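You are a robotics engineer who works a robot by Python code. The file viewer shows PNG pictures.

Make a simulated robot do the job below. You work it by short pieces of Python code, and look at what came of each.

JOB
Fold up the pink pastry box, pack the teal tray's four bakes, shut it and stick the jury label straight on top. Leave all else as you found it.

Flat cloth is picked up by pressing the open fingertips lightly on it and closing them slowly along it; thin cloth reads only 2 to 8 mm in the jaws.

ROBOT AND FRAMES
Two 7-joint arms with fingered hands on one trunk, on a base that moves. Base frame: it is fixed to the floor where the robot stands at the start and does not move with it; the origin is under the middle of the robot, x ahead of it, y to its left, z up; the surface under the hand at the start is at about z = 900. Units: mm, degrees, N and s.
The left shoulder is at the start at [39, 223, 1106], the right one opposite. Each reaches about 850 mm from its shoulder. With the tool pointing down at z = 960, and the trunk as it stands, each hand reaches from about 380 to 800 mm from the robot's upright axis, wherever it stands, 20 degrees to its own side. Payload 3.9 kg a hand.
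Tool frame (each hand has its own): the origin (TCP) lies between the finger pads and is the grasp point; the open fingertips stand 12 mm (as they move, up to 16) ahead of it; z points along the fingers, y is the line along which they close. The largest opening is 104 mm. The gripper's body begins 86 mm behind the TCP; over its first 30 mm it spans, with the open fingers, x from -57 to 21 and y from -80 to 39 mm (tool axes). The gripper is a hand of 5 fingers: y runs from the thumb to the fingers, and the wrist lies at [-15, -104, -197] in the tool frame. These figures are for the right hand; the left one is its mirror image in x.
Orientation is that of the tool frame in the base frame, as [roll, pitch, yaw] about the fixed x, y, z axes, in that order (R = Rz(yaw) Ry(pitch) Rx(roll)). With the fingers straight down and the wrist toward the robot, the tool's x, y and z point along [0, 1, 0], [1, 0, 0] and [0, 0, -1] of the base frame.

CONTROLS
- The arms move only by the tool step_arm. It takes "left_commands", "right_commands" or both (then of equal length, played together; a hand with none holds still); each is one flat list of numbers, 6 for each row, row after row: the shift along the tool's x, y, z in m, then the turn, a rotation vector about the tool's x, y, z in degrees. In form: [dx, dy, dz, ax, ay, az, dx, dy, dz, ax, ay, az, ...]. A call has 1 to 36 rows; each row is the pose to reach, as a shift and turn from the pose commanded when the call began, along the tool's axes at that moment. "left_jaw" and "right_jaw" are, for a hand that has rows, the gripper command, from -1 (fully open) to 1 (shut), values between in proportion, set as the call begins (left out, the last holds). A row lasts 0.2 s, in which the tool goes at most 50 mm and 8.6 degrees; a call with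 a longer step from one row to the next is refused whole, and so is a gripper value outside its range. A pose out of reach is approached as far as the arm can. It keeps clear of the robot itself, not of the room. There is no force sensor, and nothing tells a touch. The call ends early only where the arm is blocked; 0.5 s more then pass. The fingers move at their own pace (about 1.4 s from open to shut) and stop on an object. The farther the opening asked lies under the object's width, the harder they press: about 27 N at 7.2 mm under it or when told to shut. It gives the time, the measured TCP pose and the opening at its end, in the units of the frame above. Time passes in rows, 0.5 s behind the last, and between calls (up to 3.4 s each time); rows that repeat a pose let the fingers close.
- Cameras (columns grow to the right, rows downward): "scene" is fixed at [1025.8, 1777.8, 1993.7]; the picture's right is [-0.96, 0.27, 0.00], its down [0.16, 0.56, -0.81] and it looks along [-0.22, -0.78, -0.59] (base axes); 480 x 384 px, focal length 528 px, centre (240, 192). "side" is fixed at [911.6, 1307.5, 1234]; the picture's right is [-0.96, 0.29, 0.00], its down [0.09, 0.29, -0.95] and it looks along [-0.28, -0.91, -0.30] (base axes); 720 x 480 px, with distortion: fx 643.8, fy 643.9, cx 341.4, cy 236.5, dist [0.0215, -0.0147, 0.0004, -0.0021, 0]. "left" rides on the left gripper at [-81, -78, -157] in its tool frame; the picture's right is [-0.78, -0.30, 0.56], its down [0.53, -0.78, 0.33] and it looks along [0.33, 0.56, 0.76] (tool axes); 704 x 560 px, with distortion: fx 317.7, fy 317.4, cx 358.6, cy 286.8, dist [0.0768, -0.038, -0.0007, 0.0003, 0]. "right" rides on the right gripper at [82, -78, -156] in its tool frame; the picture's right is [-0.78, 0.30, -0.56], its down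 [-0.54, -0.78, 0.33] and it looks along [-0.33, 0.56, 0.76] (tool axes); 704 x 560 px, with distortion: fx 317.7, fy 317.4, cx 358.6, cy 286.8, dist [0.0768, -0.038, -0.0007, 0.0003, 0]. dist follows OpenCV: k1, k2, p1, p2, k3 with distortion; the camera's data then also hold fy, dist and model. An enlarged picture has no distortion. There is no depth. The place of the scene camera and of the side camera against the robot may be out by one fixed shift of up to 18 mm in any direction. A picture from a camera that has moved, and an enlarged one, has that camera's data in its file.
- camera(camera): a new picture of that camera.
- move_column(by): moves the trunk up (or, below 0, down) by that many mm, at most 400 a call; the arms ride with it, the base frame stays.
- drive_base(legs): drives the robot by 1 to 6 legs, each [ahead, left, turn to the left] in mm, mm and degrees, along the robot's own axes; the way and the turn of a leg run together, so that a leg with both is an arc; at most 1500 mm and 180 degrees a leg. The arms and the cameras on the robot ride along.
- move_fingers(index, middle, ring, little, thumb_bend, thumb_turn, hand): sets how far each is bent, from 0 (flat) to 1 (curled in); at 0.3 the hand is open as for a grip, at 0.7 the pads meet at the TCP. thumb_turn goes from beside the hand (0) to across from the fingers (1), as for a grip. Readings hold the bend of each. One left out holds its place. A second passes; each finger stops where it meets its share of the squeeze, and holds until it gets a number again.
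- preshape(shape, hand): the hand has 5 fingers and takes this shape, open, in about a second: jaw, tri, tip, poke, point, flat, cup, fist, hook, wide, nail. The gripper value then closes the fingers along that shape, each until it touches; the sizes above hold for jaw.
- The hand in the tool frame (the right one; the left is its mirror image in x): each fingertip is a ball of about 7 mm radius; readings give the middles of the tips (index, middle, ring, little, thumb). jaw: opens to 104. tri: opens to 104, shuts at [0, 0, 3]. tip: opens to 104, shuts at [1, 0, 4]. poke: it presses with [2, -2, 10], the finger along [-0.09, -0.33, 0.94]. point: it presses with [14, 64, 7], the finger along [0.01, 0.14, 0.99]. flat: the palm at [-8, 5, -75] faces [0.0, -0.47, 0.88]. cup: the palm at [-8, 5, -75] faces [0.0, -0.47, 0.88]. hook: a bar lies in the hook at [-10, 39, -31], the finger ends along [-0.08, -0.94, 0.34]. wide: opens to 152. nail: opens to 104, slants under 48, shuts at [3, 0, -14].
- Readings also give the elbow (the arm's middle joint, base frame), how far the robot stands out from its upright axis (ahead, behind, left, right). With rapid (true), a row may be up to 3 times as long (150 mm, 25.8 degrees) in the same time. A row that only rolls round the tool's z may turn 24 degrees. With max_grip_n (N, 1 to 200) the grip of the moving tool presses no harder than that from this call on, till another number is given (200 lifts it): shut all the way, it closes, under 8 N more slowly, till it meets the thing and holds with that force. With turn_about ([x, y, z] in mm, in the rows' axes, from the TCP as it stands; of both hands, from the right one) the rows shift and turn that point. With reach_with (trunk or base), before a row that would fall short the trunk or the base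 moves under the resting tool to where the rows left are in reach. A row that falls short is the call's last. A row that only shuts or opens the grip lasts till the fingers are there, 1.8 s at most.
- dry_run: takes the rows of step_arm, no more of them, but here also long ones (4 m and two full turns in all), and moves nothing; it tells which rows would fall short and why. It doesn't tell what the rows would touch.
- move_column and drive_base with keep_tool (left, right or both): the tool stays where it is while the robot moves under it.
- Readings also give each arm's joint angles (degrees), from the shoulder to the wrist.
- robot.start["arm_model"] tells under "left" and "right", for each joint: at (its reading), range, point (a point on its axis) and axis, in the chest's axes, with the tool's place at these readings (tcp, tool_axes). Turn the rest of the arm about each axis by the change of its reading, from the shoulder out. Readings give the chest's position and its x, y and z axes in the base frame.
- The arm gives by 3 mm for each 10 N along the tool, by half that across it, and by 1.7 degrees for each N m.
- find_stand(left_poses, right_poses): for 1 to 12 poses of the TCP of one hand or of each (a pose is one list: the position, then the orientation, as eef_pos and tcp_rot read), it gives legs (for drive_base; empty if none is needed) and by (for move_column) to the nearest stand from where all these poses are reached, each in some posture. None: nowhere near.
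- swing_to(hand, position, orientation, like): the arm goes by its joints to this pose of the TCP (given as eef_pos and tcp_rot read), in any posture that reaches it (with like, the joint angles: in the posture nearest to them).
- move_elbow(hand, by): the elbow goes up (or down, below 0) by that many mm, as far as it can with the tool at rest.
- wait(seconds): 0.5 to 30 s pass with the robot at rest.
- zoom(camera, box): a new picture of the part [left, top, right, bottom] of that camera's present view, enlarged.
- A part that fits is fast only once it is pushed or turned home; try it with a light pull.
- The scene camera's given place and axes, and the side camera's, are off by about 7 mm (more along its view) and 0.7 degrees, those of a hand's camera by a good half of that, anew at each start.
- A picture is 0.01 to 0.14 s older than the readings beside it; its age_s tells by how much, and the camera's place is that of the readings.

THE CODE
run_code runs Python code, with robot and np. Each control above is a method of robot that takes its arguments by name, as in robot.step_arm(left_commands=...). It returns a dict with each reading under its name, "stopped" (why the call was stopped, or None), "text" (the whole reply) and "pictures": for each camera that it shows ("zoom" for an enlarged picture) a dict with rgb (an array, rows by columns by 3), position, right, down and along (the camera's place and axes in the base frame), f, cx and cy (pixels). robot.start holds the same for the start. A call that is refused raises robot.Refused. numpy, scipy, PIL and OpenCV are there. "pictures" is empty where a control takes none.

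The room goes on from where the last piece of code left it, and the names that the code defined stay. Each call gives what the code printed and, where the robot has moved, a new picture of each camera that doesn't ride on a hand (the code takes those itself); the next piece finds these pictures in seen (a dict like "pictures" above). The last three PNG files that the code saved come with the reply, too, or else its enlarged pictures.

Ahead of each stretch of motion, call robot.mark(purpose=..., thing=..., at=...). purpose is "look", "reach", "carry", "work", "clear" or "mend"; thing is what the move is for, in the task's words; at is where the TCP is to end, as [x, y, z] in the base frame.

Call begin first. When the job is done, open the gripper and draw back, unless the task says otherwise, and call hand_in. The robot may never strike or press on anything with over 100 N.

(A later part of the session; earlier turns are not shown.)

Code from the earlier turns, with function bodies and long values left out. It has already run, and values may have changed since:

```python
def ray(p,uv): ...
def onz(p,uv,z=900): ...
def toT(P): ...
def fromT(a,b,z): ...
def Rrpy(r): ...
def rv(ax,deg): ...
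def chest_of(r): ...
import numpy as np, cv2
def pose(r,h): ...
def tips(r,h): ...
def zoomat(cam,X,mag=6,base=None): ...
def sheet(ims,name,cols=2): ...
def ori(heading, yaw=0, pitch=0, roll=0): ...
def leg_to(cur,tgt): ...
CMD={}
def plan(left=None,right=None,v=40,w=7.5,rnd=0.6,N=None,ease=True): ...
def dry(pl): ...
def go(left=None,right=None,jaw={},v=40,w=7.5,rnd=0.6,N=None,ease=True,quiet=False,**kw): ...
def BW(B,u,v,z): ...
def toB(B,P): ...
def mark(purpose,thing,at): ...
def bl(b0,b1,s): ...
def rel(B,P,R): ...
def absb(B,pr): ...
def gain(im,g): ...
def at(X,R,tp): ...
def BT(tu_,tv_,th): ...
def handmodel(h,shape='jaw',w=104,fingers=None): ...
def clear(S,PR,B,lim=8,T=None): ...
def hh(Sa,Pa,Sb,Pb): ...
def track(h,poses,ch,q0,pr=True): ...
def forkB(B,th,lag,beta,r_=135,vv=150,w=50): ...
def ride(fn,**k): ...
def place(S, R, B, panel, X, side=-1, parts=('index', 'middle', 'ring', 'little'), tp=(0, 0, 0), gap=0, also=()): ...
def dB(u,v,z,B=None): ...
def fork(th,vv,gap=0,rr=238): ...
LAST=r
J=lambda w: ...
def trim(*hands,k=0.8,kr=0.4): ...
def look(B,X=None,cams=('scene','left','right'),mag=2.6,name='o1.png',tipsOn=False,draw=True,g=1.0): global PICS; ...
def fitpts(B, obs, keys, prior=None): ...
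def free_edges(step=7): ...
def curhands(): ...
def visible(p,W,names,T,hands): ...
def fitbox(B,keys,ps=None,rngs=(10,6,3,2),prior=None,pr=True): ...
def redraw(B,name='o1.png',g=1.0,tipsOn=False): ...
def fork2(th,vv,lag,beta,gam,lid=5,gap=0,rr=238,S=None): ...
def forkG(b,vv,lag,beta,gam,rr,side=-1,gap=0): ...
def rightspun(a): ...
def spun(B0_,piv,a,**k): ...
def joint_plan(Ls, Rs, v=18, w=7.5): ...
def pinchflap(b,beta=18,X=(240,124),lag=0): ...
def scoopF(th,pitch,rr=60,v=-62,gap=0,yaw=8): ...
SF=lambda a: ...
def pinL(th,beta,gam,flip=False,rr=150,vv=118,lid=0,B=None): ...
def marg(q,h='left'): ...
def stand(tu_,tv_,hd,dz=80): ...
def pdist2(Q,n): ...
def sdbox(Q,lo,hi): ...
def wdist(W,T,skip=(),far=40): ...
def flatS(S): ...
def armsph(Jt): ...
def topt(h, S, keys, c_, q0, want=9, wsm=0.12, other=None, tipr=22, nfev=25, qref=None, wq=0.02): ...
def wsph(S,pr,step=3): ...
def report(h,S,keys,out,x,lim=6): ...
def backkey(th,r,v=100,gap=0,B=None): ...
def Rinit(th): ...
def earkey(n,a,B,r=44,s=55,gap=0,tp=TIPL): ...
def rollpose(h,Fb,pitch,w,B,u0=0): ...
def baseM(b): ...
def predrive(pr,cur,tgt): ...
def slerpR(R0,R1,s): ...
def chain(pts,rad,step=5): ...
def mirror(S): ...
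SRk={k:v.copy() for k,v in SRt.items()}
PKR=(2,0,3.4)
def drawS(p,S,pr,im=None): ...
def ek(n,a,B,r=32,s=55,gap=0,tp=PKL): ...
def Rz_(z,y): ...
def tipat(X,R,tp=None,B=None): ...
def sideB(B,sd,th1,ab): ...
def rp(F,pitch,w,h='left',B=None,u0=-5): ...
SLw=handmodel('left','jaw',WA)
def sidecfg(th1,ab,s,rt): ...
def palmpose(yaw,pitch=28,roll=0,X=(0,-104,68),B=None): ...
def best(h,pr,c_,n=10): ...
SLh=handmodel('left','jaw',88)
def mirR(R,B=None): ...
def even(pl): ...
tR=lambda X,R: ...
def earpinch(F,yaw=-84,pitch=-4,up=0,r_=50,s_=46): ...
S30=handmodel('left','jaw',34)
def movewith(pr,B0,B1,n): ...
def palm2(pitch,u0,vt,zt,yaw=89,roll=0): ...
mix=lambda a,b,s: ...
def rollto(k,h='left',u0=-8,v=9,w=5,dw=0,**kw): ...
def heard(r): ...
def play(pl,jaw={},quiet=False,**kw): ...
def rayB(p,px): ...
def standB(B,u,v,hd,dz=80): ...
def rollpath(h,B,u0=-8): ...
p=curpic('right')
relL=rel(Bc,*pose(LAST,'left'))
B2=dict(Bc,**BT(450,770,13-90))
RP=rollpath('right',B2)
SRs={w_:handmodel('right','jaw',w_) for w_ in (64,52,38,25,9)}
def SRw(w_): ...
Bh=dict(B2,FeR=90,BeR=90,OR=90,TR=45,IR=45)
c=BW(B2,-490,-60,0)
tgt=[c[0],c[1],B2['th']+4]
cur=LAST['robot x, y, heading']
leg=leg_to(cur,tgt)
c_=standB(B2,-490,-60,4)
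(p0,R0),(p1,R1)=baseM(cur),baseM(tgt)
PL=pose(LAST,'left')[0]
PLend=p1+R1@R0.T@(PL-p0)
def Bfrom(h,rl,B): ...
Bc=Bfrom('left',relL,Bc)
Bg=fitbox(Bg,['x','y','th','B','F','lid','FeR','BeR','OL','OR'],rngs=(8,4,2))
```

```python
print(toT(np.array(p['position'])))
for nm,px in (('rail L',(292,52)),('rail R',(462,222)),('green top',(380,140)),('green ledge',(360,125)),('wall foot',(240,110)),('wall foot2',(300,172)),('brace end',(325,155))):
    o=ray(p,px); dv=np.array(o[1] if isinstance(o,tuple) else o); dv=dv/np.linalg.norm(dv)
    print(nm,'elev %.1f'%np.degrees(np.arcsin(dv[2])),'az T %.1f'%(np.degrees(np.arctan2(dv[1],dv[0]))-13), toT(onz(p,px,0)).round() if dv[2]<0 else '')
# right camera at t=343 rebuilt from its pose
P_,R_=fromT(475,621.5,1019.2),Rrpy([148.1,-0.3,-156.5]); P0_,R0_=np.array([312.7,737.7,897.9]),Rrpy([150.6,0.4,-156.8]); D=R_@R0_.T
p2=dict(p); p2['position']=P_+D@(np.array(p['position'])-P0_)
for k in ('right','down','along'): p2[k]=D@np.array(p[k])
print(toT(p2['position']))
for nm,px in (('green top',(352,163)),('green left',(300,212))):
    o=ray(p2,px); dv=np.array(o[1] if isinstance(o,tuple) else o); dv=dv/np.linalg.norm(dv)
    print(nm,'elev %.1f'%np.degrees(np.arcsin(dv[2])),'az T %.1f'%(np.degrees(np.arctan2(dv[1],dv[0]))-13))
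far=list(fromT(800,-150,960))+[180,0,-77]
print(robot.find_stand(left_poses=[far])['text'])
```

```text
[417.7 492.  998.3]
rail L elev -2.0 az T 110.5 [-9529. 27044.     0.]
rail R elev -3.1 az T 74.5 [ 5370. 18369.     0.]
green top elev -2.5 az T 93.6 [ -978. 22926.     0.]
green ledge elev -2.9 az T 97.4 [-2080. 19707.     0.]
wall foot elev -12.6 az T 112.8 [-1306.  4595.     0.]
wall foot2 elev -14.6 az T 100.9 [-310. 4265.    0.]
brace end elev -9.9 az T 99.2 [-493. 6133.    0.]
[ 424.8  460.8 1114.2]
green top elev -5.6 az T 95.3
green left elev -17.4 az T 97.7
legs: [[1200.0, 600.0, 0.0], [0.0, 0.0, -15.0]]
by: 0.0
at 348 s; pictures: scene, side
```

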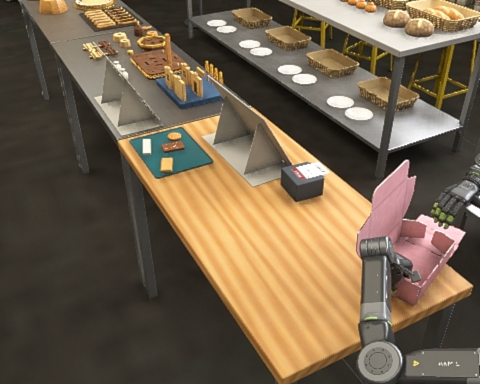

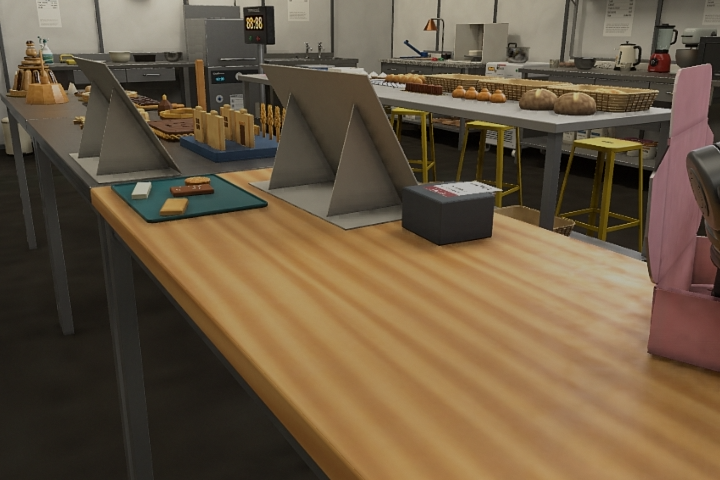

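```python
Bc=dict(Bg,OL=89,F=86,B=87,lid=0,OR=0)
relL=rel(Bc,*pose(LAST,'left')); print(relL[0],np.degrees(np.arctan2(relL[1][1,1],relL[1][0,1])))
B2=dict(Bc,**BT(478,776,13-90))
pl_,Rl_=absb(B2,relL); Rl_=rv([0,0,1],-4)@Rl_; pl_=np.array([pl_[0],pl_[1],CMD['left'][0][2]])
c_=chest_of(LAST); print(best('left',(pl_,Rl_),c_,16))
RP=rollpath('right',B2)
for i in (0,1,4,9,12): print(i,best('right',RP[i][0],c_,24))
pre=(BW(B2,0,-185,120),ori(B2['th'],15,5))
print(best('right',pre,c_,16))
SR36=handmodel('right','jaw',36); SR98=handmodel('right','jaw',98)
for S,X,e in ((SR36,(0,-180,36),60),(SR36,(0,-112,36),105),(SR98,(0,-76,36),158)):
    print(X,clear(S,(BW(B2,*X),ori(B2['th'],0,0)),dict(B2,FeR=e,BeR=e),12),best('right',(BW(B2,*X),ori(B2['th'],0,0)),c_,16))
pl=even(plan(left=[(pl_,Rl_)],right=[pre],v=14,w=6))
pl=joint_plan([mix(CMD['left'],(pl_,Rl_),s) for s in (0.1,0.5,0.9,1)],[mix(CMD['right'],pre,s) for s in (0.15,0.55,0.92,1)],v=20,w=8)
print(len(pl['left'])); d_=dry(pl)
for i in range(0,len(pl['left']),2):
    s=(i+1)/len(pl['left']); print(i,clear(SR36,pl['right'][i],dict(Bc,**bl(Bc,B2,s)),25))
```

```text
[-18.4 121.6  28.7] -99.2211721386049
[(30, [74, 37, -71, 71, 112, -85, -79]), (23, [66, 34, -55, 71, 102, -92, -77])]
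0 [(15, [43, 41, -58, 32, -15, 100, 60]), (14, [42, 40, -53, 32, -19, 101, 61])]
1 [(23, [41, 38, -60, 39, -13, 92, 58]), (23, [40, 37, -57, 39, -15, 92, 59])]
4 [(45, [42, 49, -55, 75, -6, 70, 69]), (41, [30, 39, -29, 75, -28, 74, 83])]
9 [(48, [54, 41, -54, 93, 116, -53, -58]), (44, [41, 29, -29, 93, 97, -71, -52])]
12 [(33, [61, 28, -54, 92, 80, -82, -32]), (31, [60, 27, -51, 92, 78, -84, -33])]
[(24, [102, 48, -99, 120, -124, 68, -108]), (22, [63, 40, -51, 120, -137, 93, -129])]
(0, -180, 36) {'index/BeR': 8.2} [(29, [100, 38, -111, 115, -129, 71, -86]), (16, [58, 35, -59, 115, -148, 96, -114])]
(0, -112, 36) {'thumb/FeR': -4.7, 'index/BeR': -9.2, 'middle/BeR': 2.5} [(29, [106, 24, -118, 108, -124, 68, -78]), (14, [62, 25, -65, 108, -150, 98, -109])]
(0, -76, 36) {'middle/B': 11.2, 'thumb/FeR': -2.4, 'index/BeR': -4.7, 'middle/BeR': -2.7, 'ring/BeR': 8.0} [(25, [109, 16, -122, 104, -120, 65, -74]), (14, [64, 19, -68, 104, -150, 99, -107])]
13
DRY right hand would fall short: row 12, 13 (row 12: joint 5, 7 at its end (1 is at the shoulder); short by 2.0 mm and 6.0 degrees; another posture of the arm reaches the last pose; with reach_with the robot looks for a place from which the rows are in reach)
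left fingertips at the last pose, as now bent (base frame): [[396.0, 918.0, 926.0], [398.0, 898.0, 926.0], [400.0, 883.0, 930.0], [400.0, 868.0, 941.0], [415.0, 909.0, 927.0]]
right fingertips at the last pose, as now bent (base frame): [[134.0, 791.0, 1021.0], [119.0, 783.0, 1021.0], [105.0, 776.0, 1025.0], [90.0, 767.0, 1037.0], [187.0, 910.0, 1102.0]]
0 {'thumb/FeR': 20.4}
2 {}
4 {}
6 {}
8 {}
10 {}
12 {}
at 348 s; pictures: scene, side
```

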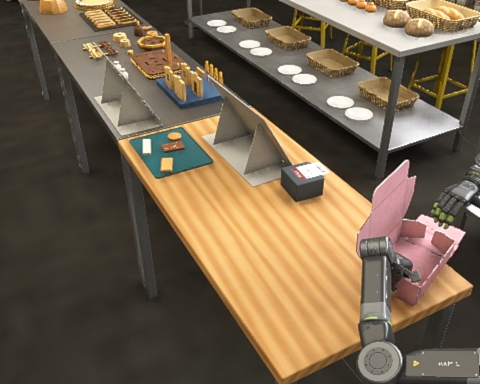

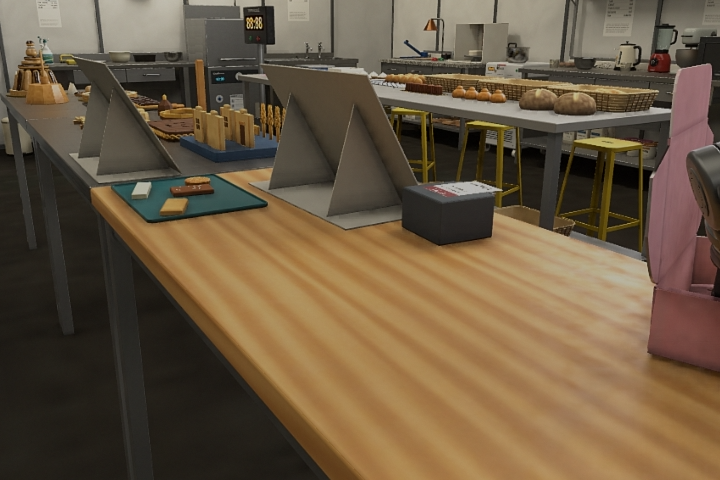

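```python
SR0=handmodel('right','jaw',1)
def earang(S,pr,B,key):
    for a_ in np.arange(178,30,-1.):
        c=clear(S,pr,dict(B,**{key:a_}),0.01)
        if any(k.endswith('/'+key) for k in c): return a_+1,[k for k in c if k.endswith('/'+key)]
    return None
Re=ori(B2['th'],90,35)
for X in ((14,-185,28),(14,-120,28),(14,-95,28),(14,-85,28),(14,-78,28),(-50,-175,28),(-50,-110,28),(-50,-85,28),(-52,-75,28),(-54,-70,28)):
    pr=(BW(B2,*X),Re); print(X,earang(SR0,pr,B2,'BeR'),earang(SR0,pr,B2,'FeR'),{k:v_ for k,v_ in clear(SR0,pr,B2,13).items() if not k.endswith('eR')})
print(track('right',[(BW(B2,*X),Re) for X in ((14,-185,110),(14,-185,28),(14,-80,28),(-50,-175,28),(-52,-72,28))],c_,np.array(LAST['right_joint angles'])) and None)
```

```text
(14, -185, 28) (np.float64(53.0), ['middle/BeR']) None {'thumb/OR': 10.4, 'thumb/TR': 11.5}
(14, -120, 28) (np.float64(117.0), ['little/BeR']) None {'thumb/base': 10.5, 'thumb/OR': 10.4}
(14, -95, 28) (np.float64(153.0), ['little/BeR']) None {'thumb/base': 10.4}
(14, -85, 28) (np.float64(159.0), ['little/BeR']) None {'thumb/base': 10.4}
(14, -78, 28) (np.float64(162.0), ['little/BeR']) None {'thumb/base': 10.4}
(-50, -175, 28) None (np.float64(60.0), ['ring/FeR']) {'thumb/OR': 10.4}
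(-50, -110, 28) None (np.float64(144.0), ['index/FeR']) {'thumb/base': 10.4, 'thumb/OR': 12.1}
(-50, -85, 28) None (np.float64(161.0), ['index/FeR']) {'thumb/base': 10.4}
(-52, -75, 28) None (np.float64(166.0), ['index/FeR']) {'thumb/base': 10.4}
(-54, -70, 28) None (np.float64(169.0), ['index/FeR']) {'thumb/base': 10.4, 'index/F': 12.4}
[93, 53, -107, 84, -9, 51, 85] err 0.0 margin 40 elb [ -65.  993. 1189.] wr [  94.  747. 1112.]
[83, 50, -105, 78, -7, 51, 75] err 0.0 margin 42 elb [ -52.  984. 1148.] wr [  94.  747. 1030.]
[83, 38, -105, 79, -6, 39, 78] err 0.0 margin 42 elb [   2.  948. 1142.] wr [ 199.  747. 1030.]
[83, 57, -107, 96, -8, 41, 74] err 0.0 margin 40 elb [ -83. 1014. 1154.] wr [ 104.  811. 1030.]
[82, 44, -106, 97, -7, 28, 77] err 0.0 margin 41 elb [ -28.  966. 1144.] wr [ 207.  813. 1030.]
None
at 348 s; pictures: none, as the robot has not moved
```

```python
pre=(BW(B2,16,-195,112),Re)
mid=mix(CMD['right'],pre,0.5); mid=(mid[0]+[0,0,18],mid[1])
q1=mix(CMD['right'],pre,0.12); q1=(q1[0]+[0,0,10],q1[1])
pl=joint_plan([mix(CMD['left'],(pl_,Rl_),s) for s in (0.05,0.5,0.93,1)],[q1,mid,mix(mid,pre,0.88),pre],v=16,w=3.5)
print(len(pl['left'])); d_=dry(pl)
if 'every row' in d_['text']:
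    mark('carry','pink pastry box: square it to the table edge',pl_)
    play(pl,jaw={'right':1})
    Bg=Bfrom('left',relL,Bc)
    look(Bg,cams=('scene','side','left','right'),draw=False)
    Bg=fitbox(Bg,['x','y','th'],rngs=(20,12,6,4))
    Bg=fitbox(Bg,['x','y','th','B','F','lid','FeR','BeR'],rngs=(8,4,2))
    look(Bg,cams=('scene','left','right'),draw=True); print(Bg['th']-13)
```

```text
10
DRY every row is in reach
left fingertips at the last pose, as now bent (base frame): [[396.0, 918.0, 926.0], [398.0, 898.0, 926.0], [400.0, 883.0, 930.0], [400.0, 868.0, 941.0], [415.0, 909.0, 927.0]]
right fingertips at the last pose, as now bent (base frame): [[136.0, 817.0, 1031.0], [140.0, 800.0, 1031.0], [141.0, 784.0, 1035.0], [140.0, 765.0, 1046.0], [6.0, 891.0, 1062.0]]
t 350.8 stopped: None | base [90.2, 1327.1, -70.9] chest [81.3, 1345.7, 1191.5]
left T [599.2 795.4 929.4] rot [178.5, 0.5, -90.2] w 3.6 jaw q [66, 34, -55, 72, 101, -93, -76] elbT [ 800. 1037. 1077.]
right T [ 284.   759.4 1014.4] rot [145.5, -0.2, 103.1] w 0.0 poke q [94, 54, -106, 83, -9, 53, 86] elbT [ -68.  998. 1192.]
>> left joints allow a turn about the tool's z of: [100.0, -230.0]
>> right joints allow a turn about the tool's z of: [60.0, -290.0]
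left rows 10 meas-cmd T [-0.4  1.  -0.4] ang 0.45
right rows 10 meas-cmd T [ 1.  -0.6  2.4] ang 0.55
{'x': 288.3, 'y': 869.3, 'th': -80.7} T [476.5 782.1] med 1.39 {'F': 55, 'B': 4, 'lid': 3, 'tuck': 43, 'FeL': 11, 'IL': 28, 'lfL': 37, 'FeR': 65, 'BeR': 63, 'OR': 30, 'IR': 30, 'lfR': 41, 'base': 26, 'BeL': 11, 'OL': 35}
{'x': 287.9, 'y': 870.6, 'th': -80.7, 'B': 85.9, 'F': 87.1, 'lid': 0.4, 'FeR': 68.8, 'BeR': 61.6} T [476.3 783.5] med 0.77 {'F': 56, 'B': 4, 'lid': 3, 'tuck': 43, 'IL': 28, 'lfL': 40, 'FeR': 58, 'BeR': 63, 'OR': 30, 'IR': 30, 'lfR': 41, 'base': 26, 'OL': 34, 'FeL': 7, 'BeL': 10}
-93.73811311233094
at 351 s; pictures: scene, side, o1.png
```

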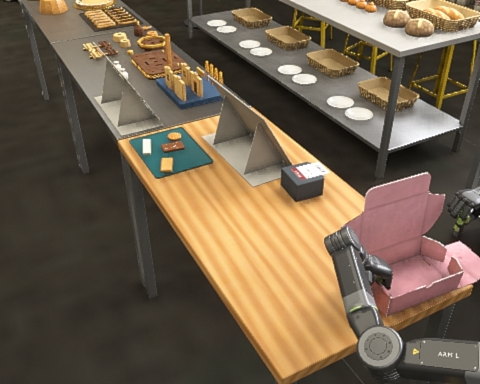

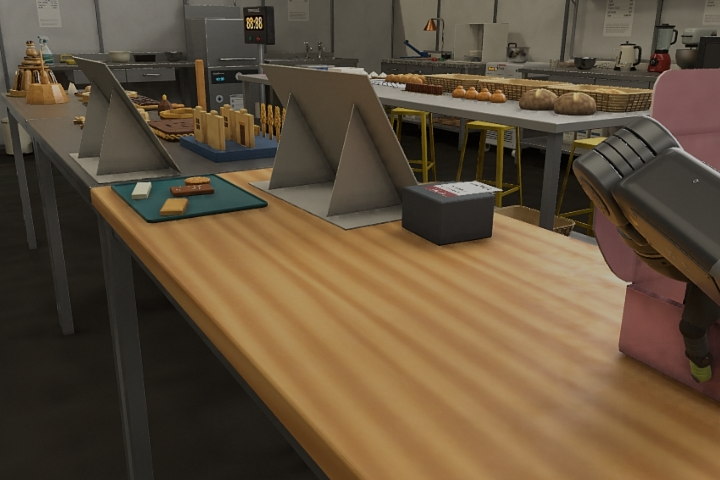

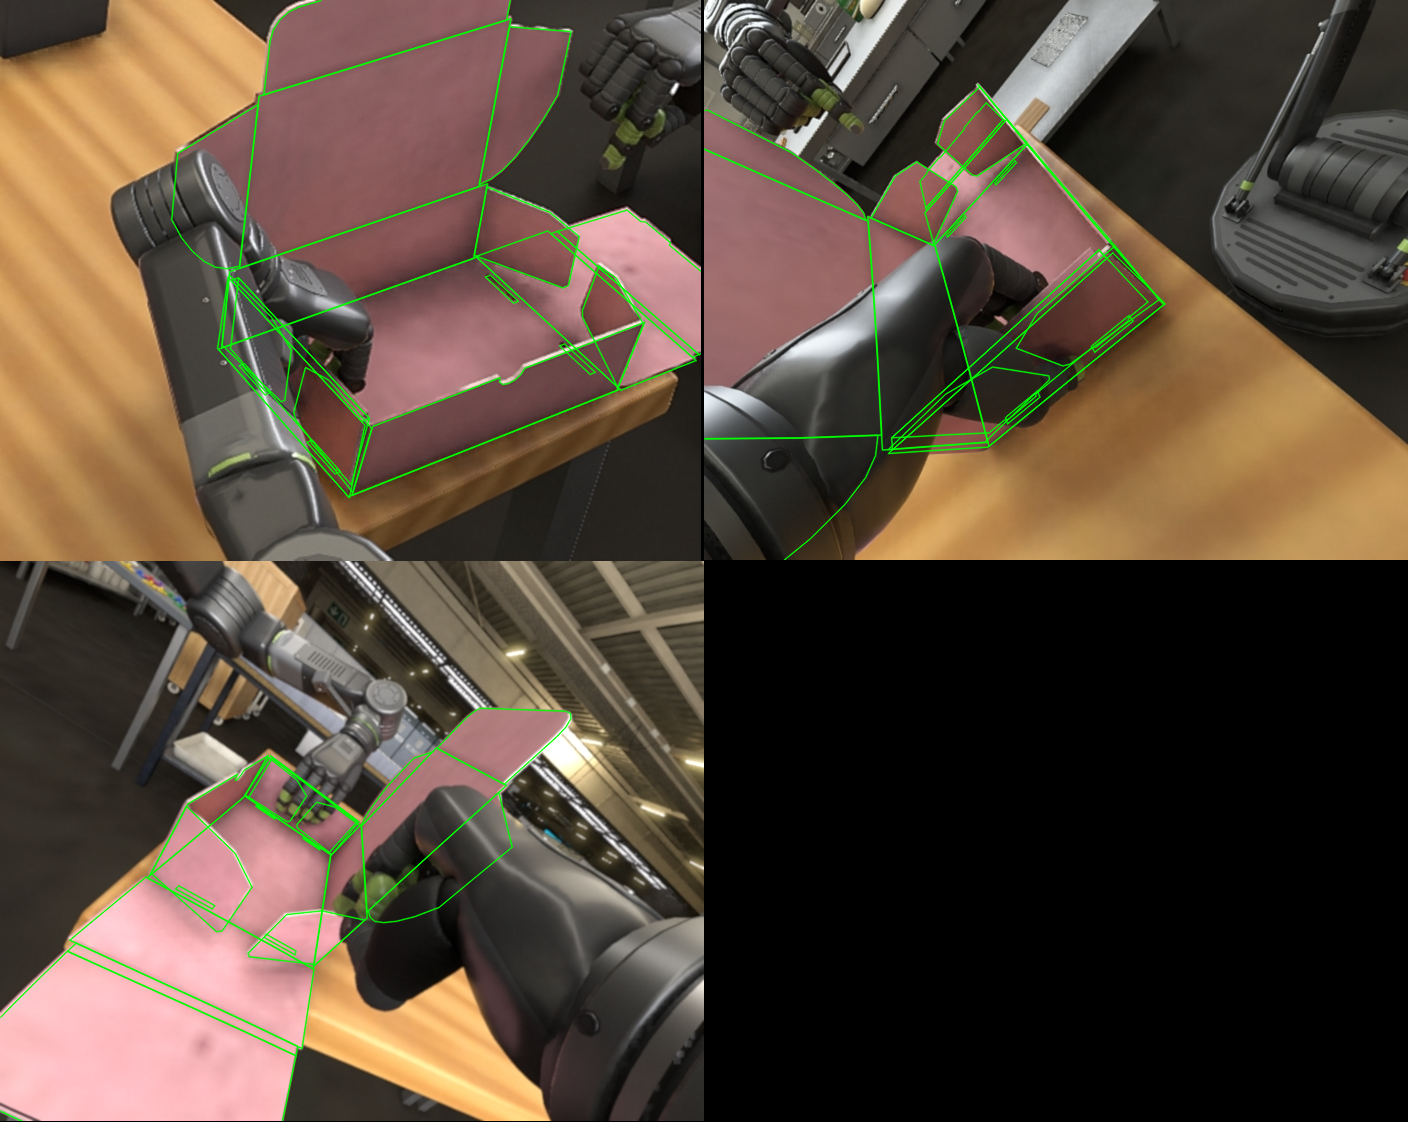

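```python
Bc=dict(Bg,lid=0)
b=zoomat('right',BW(Bc,0,115,20),5); b4=zoomat('right',BW(Bc,-20,-116,3),4)
sheet([np.ascontiguousarray(gain(x['rgb'],1.2)) for x in (b,b4)],'o1.png',2)
print(PKR)
for pit,rl in ((30,0),(20,0)):
  Re=ori(Bc['th'],90,pit,rl)
  for X in ((14,-180,24),(14,-120,24),(16,-95,24),(18,-85,24),(20,-75,24),(-45,-170,28),(-45,-110,28),(-50,-85,28),(-54,-75,28),(-56,-70,28)):
    pr=at(BW(Bc,*X),Re,PKR); print(X,earang(SRk,pr,Bc,'BeR'),earang(SRk,pr,Bc,'FeR'),{k:v_ for k,v_ in clear(SRk,pr,Bc,13).items() if not k.endswith('eR')})
```

```text
(2, 0, 3.4)
(14, -180, 24) (np.float64(52.0), ['middle/BeR']) None {}
(14, -120, 24) (np.float64(109.0), ['middle/BeR']) None {}
(16, -95, 24) (np.float64(140.0), ['little/BeR']) None {}
(18, -85, 24) (np.float64(153.0), ['little/BeR']) None {'palm/lid': 12.0, 'palm/lfR': 11.6}
(20, -75, 24) (np.float64(161.0), ['little/BeR']) None {'little/B': 12.7, 'little/lid': 11.8, 'palm/lid': 9.6, 'palm/lfR': 10.1}
(-45, -170, 28) None (np.float64(56.0), ['middle/FeR']) {}
(-45, -110, 28) None (np.float64(122.0), ['middle/FeR']) {}
(-50, -85, 28) None (np.float64(151.0), ['index/FeR']) {}
(-54, -75, 28) None (np.float64(160.0), ['index/FeR']) {'thumb/F': 12.0}
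(-56, -70, 28) None (np.float64(164.0), ['index/FeR']) {'thumb/F': 10.0}
(14, -180, 24) (np.float64(61.0), ['middle/BeR']) None {}
(14, -120, 24) (np.float64(116.0), ['middle/BeR', 'ring/BeR']) None {}
(16, -95, 24) (np.float64(148.0), ['little/BeR']) None {}
(18, -85, 24) (np.float64(158.0), ['little/BeR']) None {'palm/lid': 11.9, 'palm/lfR': 12.5}
(20, -75, 24) (np.float64(165.0), ['little/BeR']) None {'little/B': 12.8, 'little/lid': 12.1, 'palm/lid': 9.9, 'palm/lfR': 11.1}
(-45, -170, 28) None (np.float64(66.0), ['middle/FeR']) {}
(-45, -110, 28) None (np.float64(130.0), ['index/FeR']) {}
(-50, -85, 28) None (np.float64(155.0), ['index/FeR']) {}
(-54, -75, 28) None (np.float64(163.0), ['index/FeR']) {'thumb/F': 12.3}
(-56, -70, 28) None (np.float64(166.0), ['index/FeR']) {'thumb/F': 10.3}
at 351 s; pictures: o1.png
```

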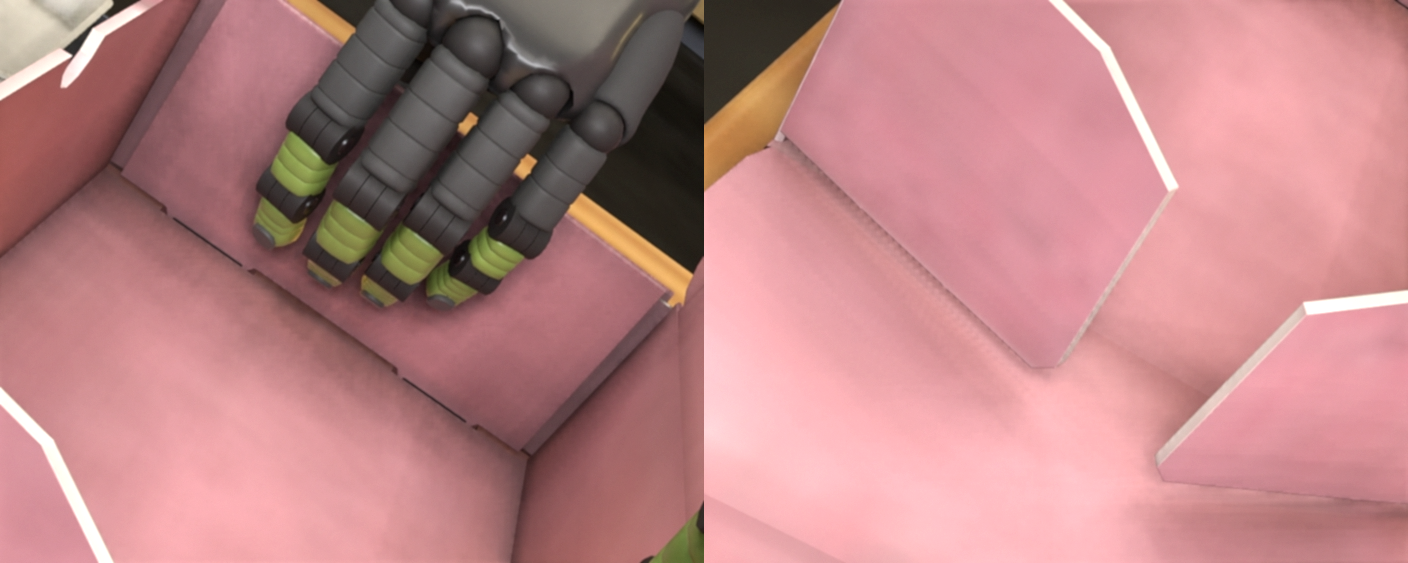

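```python
Re=ori(Bc['th'],90,25)
tk=lambda *X:at(BW(Bc,*X),Re,PKR)
trim('right')
PL,RL=CMD['left']; ld=(PL+[0,0,-7],RL)
ws=[tk(14,-198,60),tk(14,-188,26),tk(16,-120,24),tk(20,-76,24)]
pl=plan(right=ws,v=24,rnd=0.5); n=len(pl['right']); pl['left']=[mix(CMD['left'],ld,min(1,(i+1)/3)) for i in range(n)]
d_=dry(pl)
if 'every row' in d_['text']:
    mark('work','pink pastry box: fold the back right ear in',ws[-1][0])
    play(pl)
    look(Bc,cams=('scene','left','right'),draw=False)
    Bg=fitbox(dict(Bc,BeR=155),['x','y','th'],rngs=(20,12,6,4))
    look(Bg,cams=('scene','left','right'),draw=True); print(Bg['th']-13)
```

```text
DRY every row is in reach
left fingertips at the last pose, as now bent (base frame): [[395.0, 918.0, 919.0], [398.0, 899.0, 920.0], [400.0, 883.0, 923.0], [400.0, 868.0, 934.0], [415.0, 910.0, 920.0]]
right fingertips at the last pose, as now bent (base frame): [[217.0, 838.0, 924.0], [193.0, 823.0, 968.0], [190.0, 807.0, 974.0], [188.0, 793.0, 980.0], [194.0, 839.0, 963.0]]
t 354.0 stopped: None | base [90.2, 1327.1, -70.9] chest [81.3, 1346.2, 1190.7]
left T [598.6 793.2 926.4] rot [178.5, 0.2, -90.3] w 4.0 jaw q [65, 33, -55, 71, 101, -92, -76] elbT [ 802. 1039. 1076.]
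right T [397.7 767.4 927.7] rot [154.6, -0.1, 99.5] w 0.0 poke q [90, 38, -111, 86, -17, 30, 93] elbT [   6.  948. 1180.]
>> left joints allow a turn about the tool's z of: [100.0, -230.0]
>> right joints allow a turn about the tool's z of: [230.0, -360.0]
right rows 10 meas-cmd T [0.1 0.8 0.6] ang 0.48
left rows 10 meas-cmd T [-1.  -1.3  3.6] ang 0.24
{'x': 293.0, 'y': 861.8, 'th': -76.1} T [479.3 773.8] med 1.33 {'F': 30, 'B': 2, 'lid': 5, 'tuck': 16, 'OL': 26, 'IL': 28, 'lfL': 30, 'FeR': 51, 'BeR': 9, 'OR': 27, 'IR': 15, 'lfR': 39, 'base': 26, 'FeL': 12, 'BeL': 7}
-89.07705119228709
at 354 s; pictures: scene, side, o1.png
```

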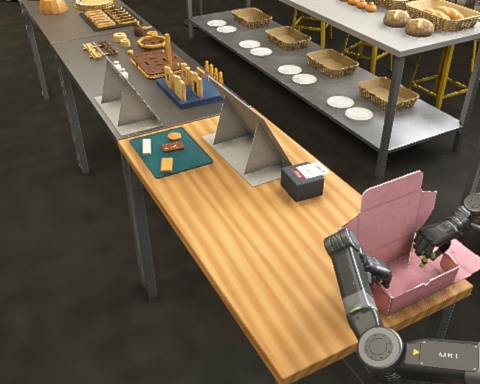

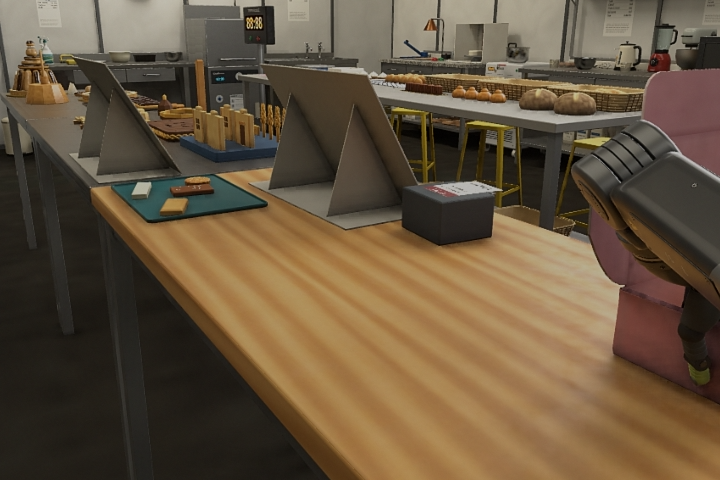

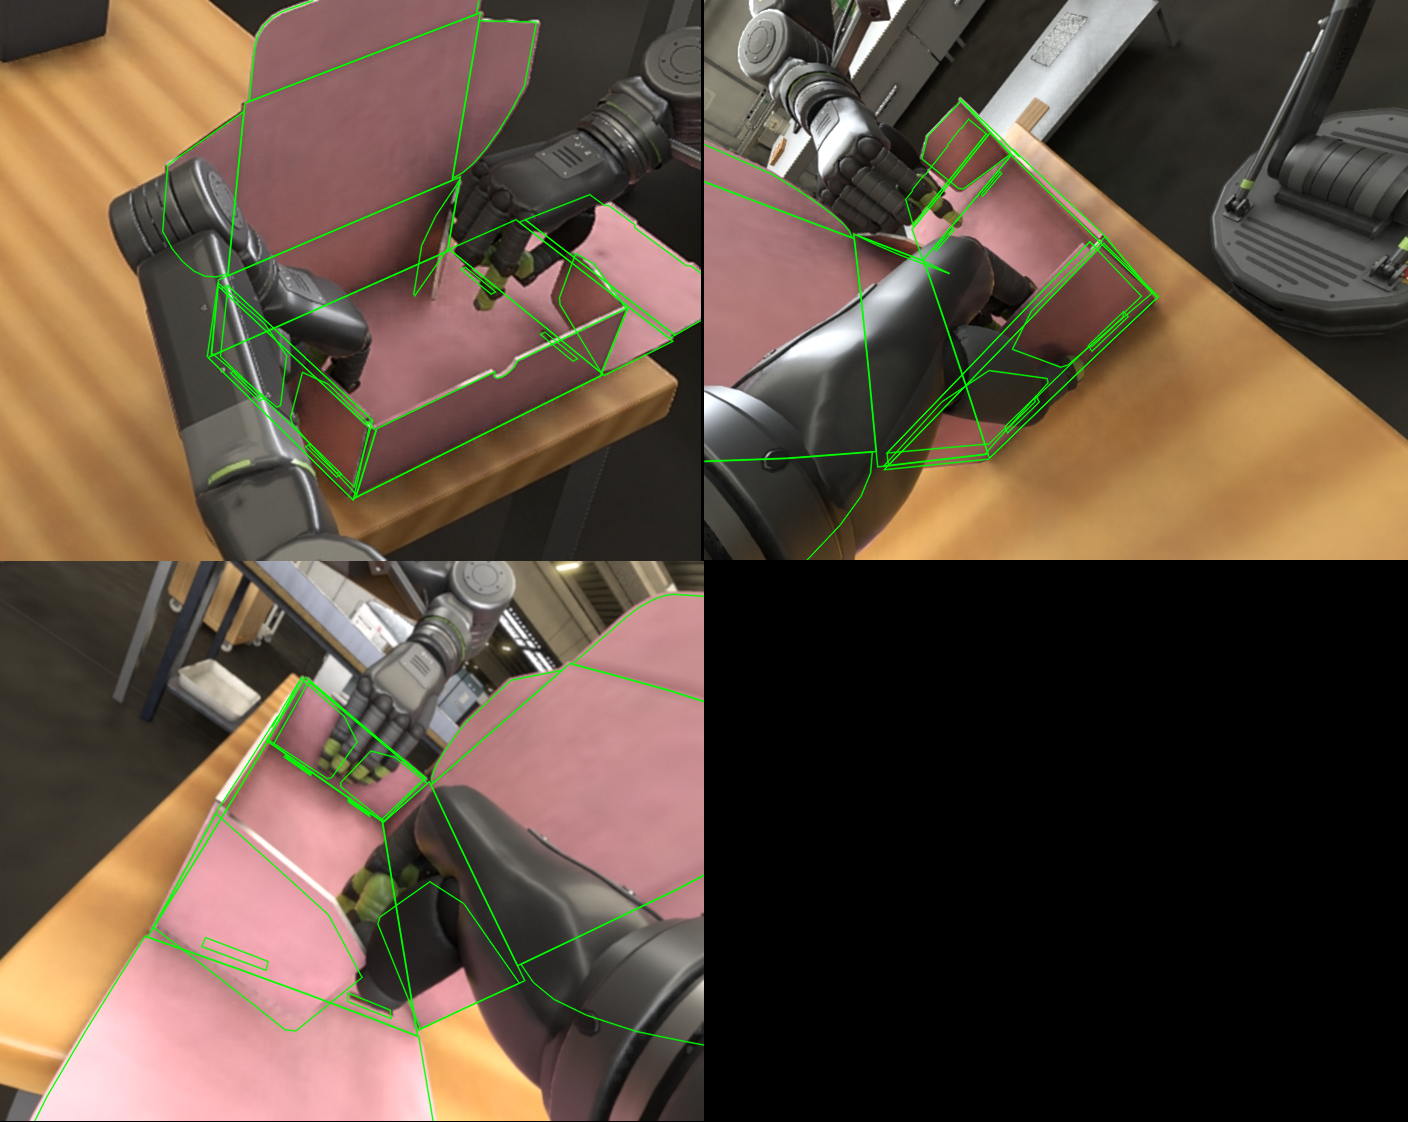

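```python
Bc=Bg; Re=ori(Bc['th'],90,25)
print(toB(Bc,tips(LAST,'right')[0]))
PL,RL=CMD['left']; ld=(PL+[0,0,-3],RL)
ws=[tk(26,-72,24)]
mark('work','pink pastry box: fold the back right ear in',ws[-1][0])
go(right=ws,left=[ld],v=9,N=4)
look(Bc,cams=('scene','left','right'),draw=False)
Bg=fitbox(dict(Bc,BeR=160),['x','y','th'],rngs=(15,8,4))
Bg=fitbox(Bg,['x','y','th','BeR','FeR','B','F'],rngs=(12,6,3))
look(Bg,cams=('scene','left','right'),draw=True); print(Bg['th']-13)
```

```text
[  3.4 -78.9  25.6]
t 355.3 stopped: None | base [90.2, 1327.1, -70.9] chest [81.0, 1345.7, 1190.7]
left T [597.4 793.5 924.9] rot [178.4, -0.1, -90.1] w 4.0 jaw q [65, 34, -55, 71, 101, -92, -76] elbT [ 800. 1040. 1074.]
right T [407.6 745.2 928.1] rot [155.1, -0.1, 103.9] w 0.0 poke q [89, 33, -110, 75, -16, 40, 91] elbT [  31.  931. 1170.]
>> left joints allow a turn about the tool's z of: [100.0, -230.0]
>> right joints allow a turn about the tool's z of: [240.0, -360.0]
left rows 4 meas-cmd T [-2.2 -1.   5.1] ang 0.26
right rows 4 meas-cmd T [1.2 0.6 1. ] ang 0.14
{'x': 293.8, 'y': 860.1, 'th': -76.2} T [479.7 771.9] med 1.22 {'F': 53, 'lid': 3, 'tuck': 15, 'OL': 28, 'IL': 29, 'lfL': 27, 'FeR': 58, 'BeR': 5, 'OR': 18, 'IR': 24, 'lfR': 28, 'base': 22, 'B': 1, 'FeL': 6, 'BeL': 4}
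{'x': 292.7, 'y': 860.3, 'th': -76.0, 'BeR': 154.9, 'FeR': 74.2, 'B': 85.3, 'F': 85.3} T [478.7 772.4] med 0.87 {'F': 57, 'lid': 3, 'tuck': 12, 'FeL': 5, 'OL': 28, 'IL': 27, 'FeR': 60, 'BeR': 5, 'OR': 18, 'IR': 24, 'lfR': 29, 'base': 21, 'B': 1, 'BeL': 3, 'lfL': 25}
-88.98181885917528
at 355 s; pictures: scene, side, o1.png
```

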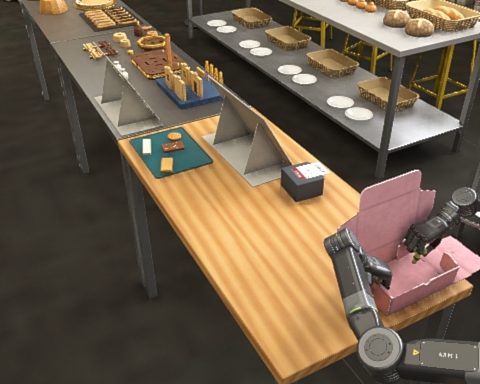

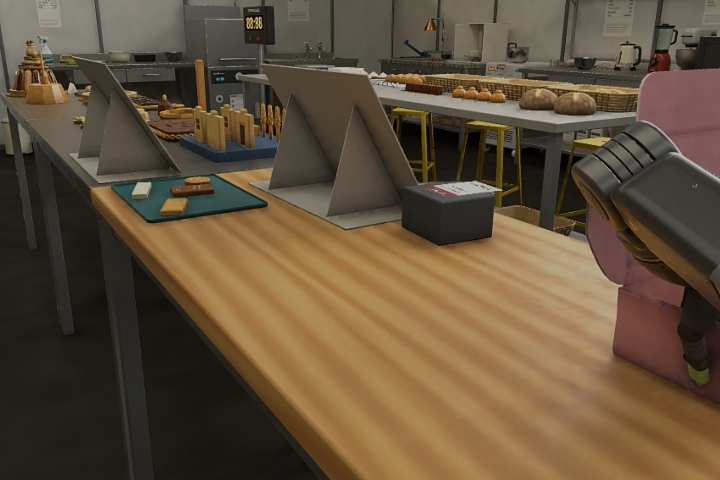

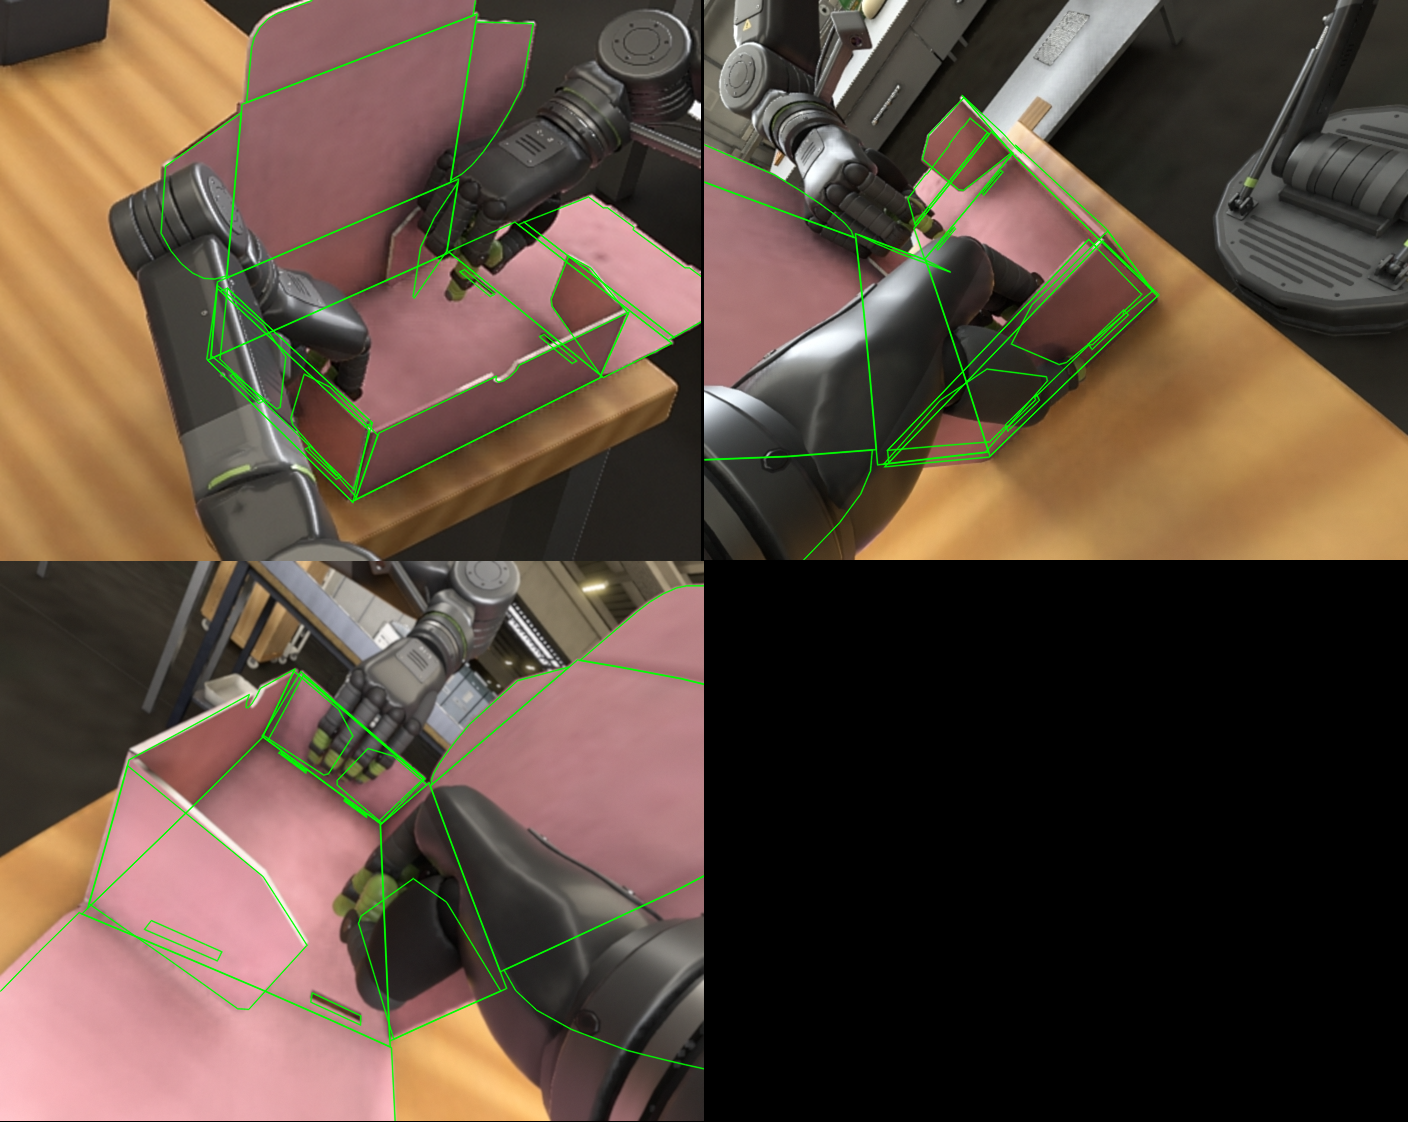

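```python
Bc=dict(Bg,BeR=84); Re=ori(Bc['th'],90,25)
ws=[tk(19,-112,24),tk(17,-160,25),tk(8,-188,27),tk(-40,-182,28),tk(-47,-112,28),tk(-58,-70,28)]
pl=plan(right=ws,v=24,rnd=0.5)
for pr in pl['right']: print(toB(Bc,pr[0]).round(),clear(SRk,pr,Bc,7))
d_=dry(pl)
```

```text
[ 26. -80.  27.] {'ring/BeR': 5.0, 'little/BeR': 2.7, 'thumb/BeR': -12.2}
[  23. -101.   27.] {'middle/BeR': -6.5, 'ring/BeR': -7.5, 'little/BeR': -8.6, 'thumb/BeR': -9.1}
[  21. -123.   27.] {'index/BeR': -4.5, 'middle/BeR': -9.4, 'ring/BeR': -8.1, 'little/BeR': -6.1, 'thumb/BeR': 6.1}
[  20. -145.   28.] {'index/BeR': 4.7, 'middle/BeR': -4.8, 'ring/BeR': 4.6}
[  17. -167.   29.] {}
[   8. -185.   30.] {}
[ -12. -187.   31.] {}
[ -32. -182.   31.] {}
[ -40. -165.   31.] {'middle/FeR': 5.3}
[ -42. -143.   31.] {'index/FeR': -2.4, 'middle/FeR': -8.7, 'ring/FeR': -5.5}
[ -44. -121.   31.] {'index/FeR': 1.1, 'middle/FeR': -8.4, 'ring/FeR': -9.1, 'little/FeR': -0.6, 'thumb/FeR': 0.9}
[-49. -99.  31.] {'middle/FeR': 2.6, 'ring/FeR': 3.9, 'thumb/FeR': -9.4}
[-54. -79.  31.] {'thumb/FeR': -10.6}
[-56. -71.  31.] {'thumb/FeR': -12.8}
DRY every row is in reach
right fingertips at the last pose, as now bent (base frame): [[212.0, 899.0, 929.0], [189.0, 883.0, 972.0], [187.0, 865.0, 979.0], [186.0, 853.0, 982.0], [189.0, 898.0, 967.0]]
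at 355 s; pictures: scene, side
```

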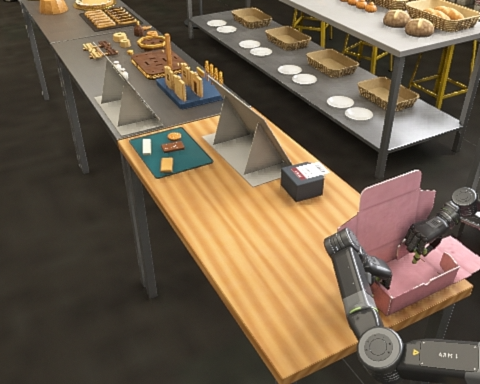

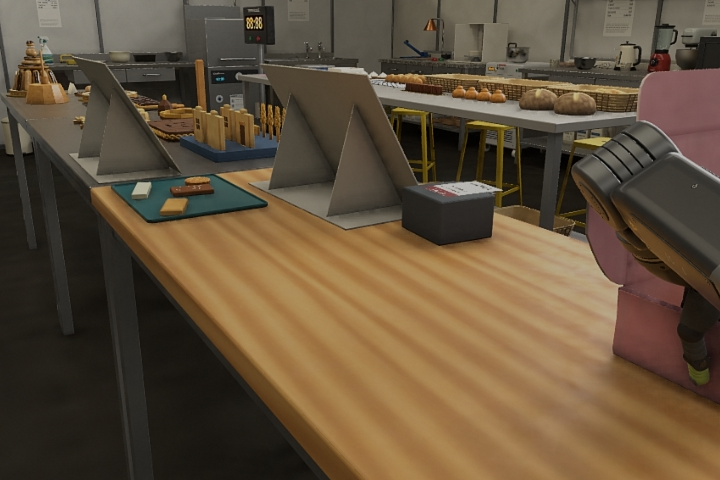

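```python
mark('work','pink pastry box: fold the front right ear in',ws[-1][0])
play(pl)
look(Bc,cams=('scene','left','right'),draw=False)
Bg=fitbox(dict(Bc,FeR=160),['x','y','th'],rngs=(15,8,4))
Bg=fitbox(Bg,['x','y','th','BeR','FeR','B','F'],rngs=(12,6,3))
look(Bg,cams=('scene','left','right'),draw=True); print(Bg['th']-13,toB(Bg,tips(LAST,'right')[0]))
```

```text
t 358.7 stopped: None | base [90.2, 1327.1, -70.9] chest [81.2, 1346.7, 1192.2]
left T [599.  793.5 925.3] rot [178.4, -0.1, -90.1] w 4.1 jaw q [65, 33, -55, 71, 100, -92, -76] elbT [ 802. 1040. 1076.]
right T [403.8 825.7 931.3] rot [155.2, -0.3, 103.8] w 0.0 poke q [92, 42, -114, 98, -20, 26, 95] elbT [  -7.  957. 1190.]
>> right joints allow a turn about the tool's z of: [230.0, -360.0]
right rows 14 meas-cmd T [-2.5 -1.4  0.2] ang 0.42
{'x': 294.5, 'y': 860.9, 'th': -76.4} T [480.6 772.6] med 1.07 {'F': 62, 'B': 1, 'lid': 5, 'tuck': 14, 'FeL': 5, 'IL': 7, 'lfL': 27, 'FeR': 33, 'BeR': 43, 'OR': 18, 'IR': 7, 'lfR': 39, 'base': 13, 'OL': 18}
{'x': 293.9, 'y': 861.7, 'th': -76.3, 'BeR': 90.7, 'FeR': 160.7, 'B': 85.1, 'F': 87.4} T [480.2 773.5] med 0.81 {'F': 60, 'B': 2, 'lid': 4, 'tuck': 13, 'OL': 21, 'IL': 7, 'lfL': 24, 'FeR': 31, 'BeR': 50, 'OR': 18, 'IR': 7, 'lfR': 36, 'base': 18, 'FeL': 5}
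-89.28765451124403 [-56.5 -75.4  29.2]
at 359 s; pictures: scene, side, o1.png
```

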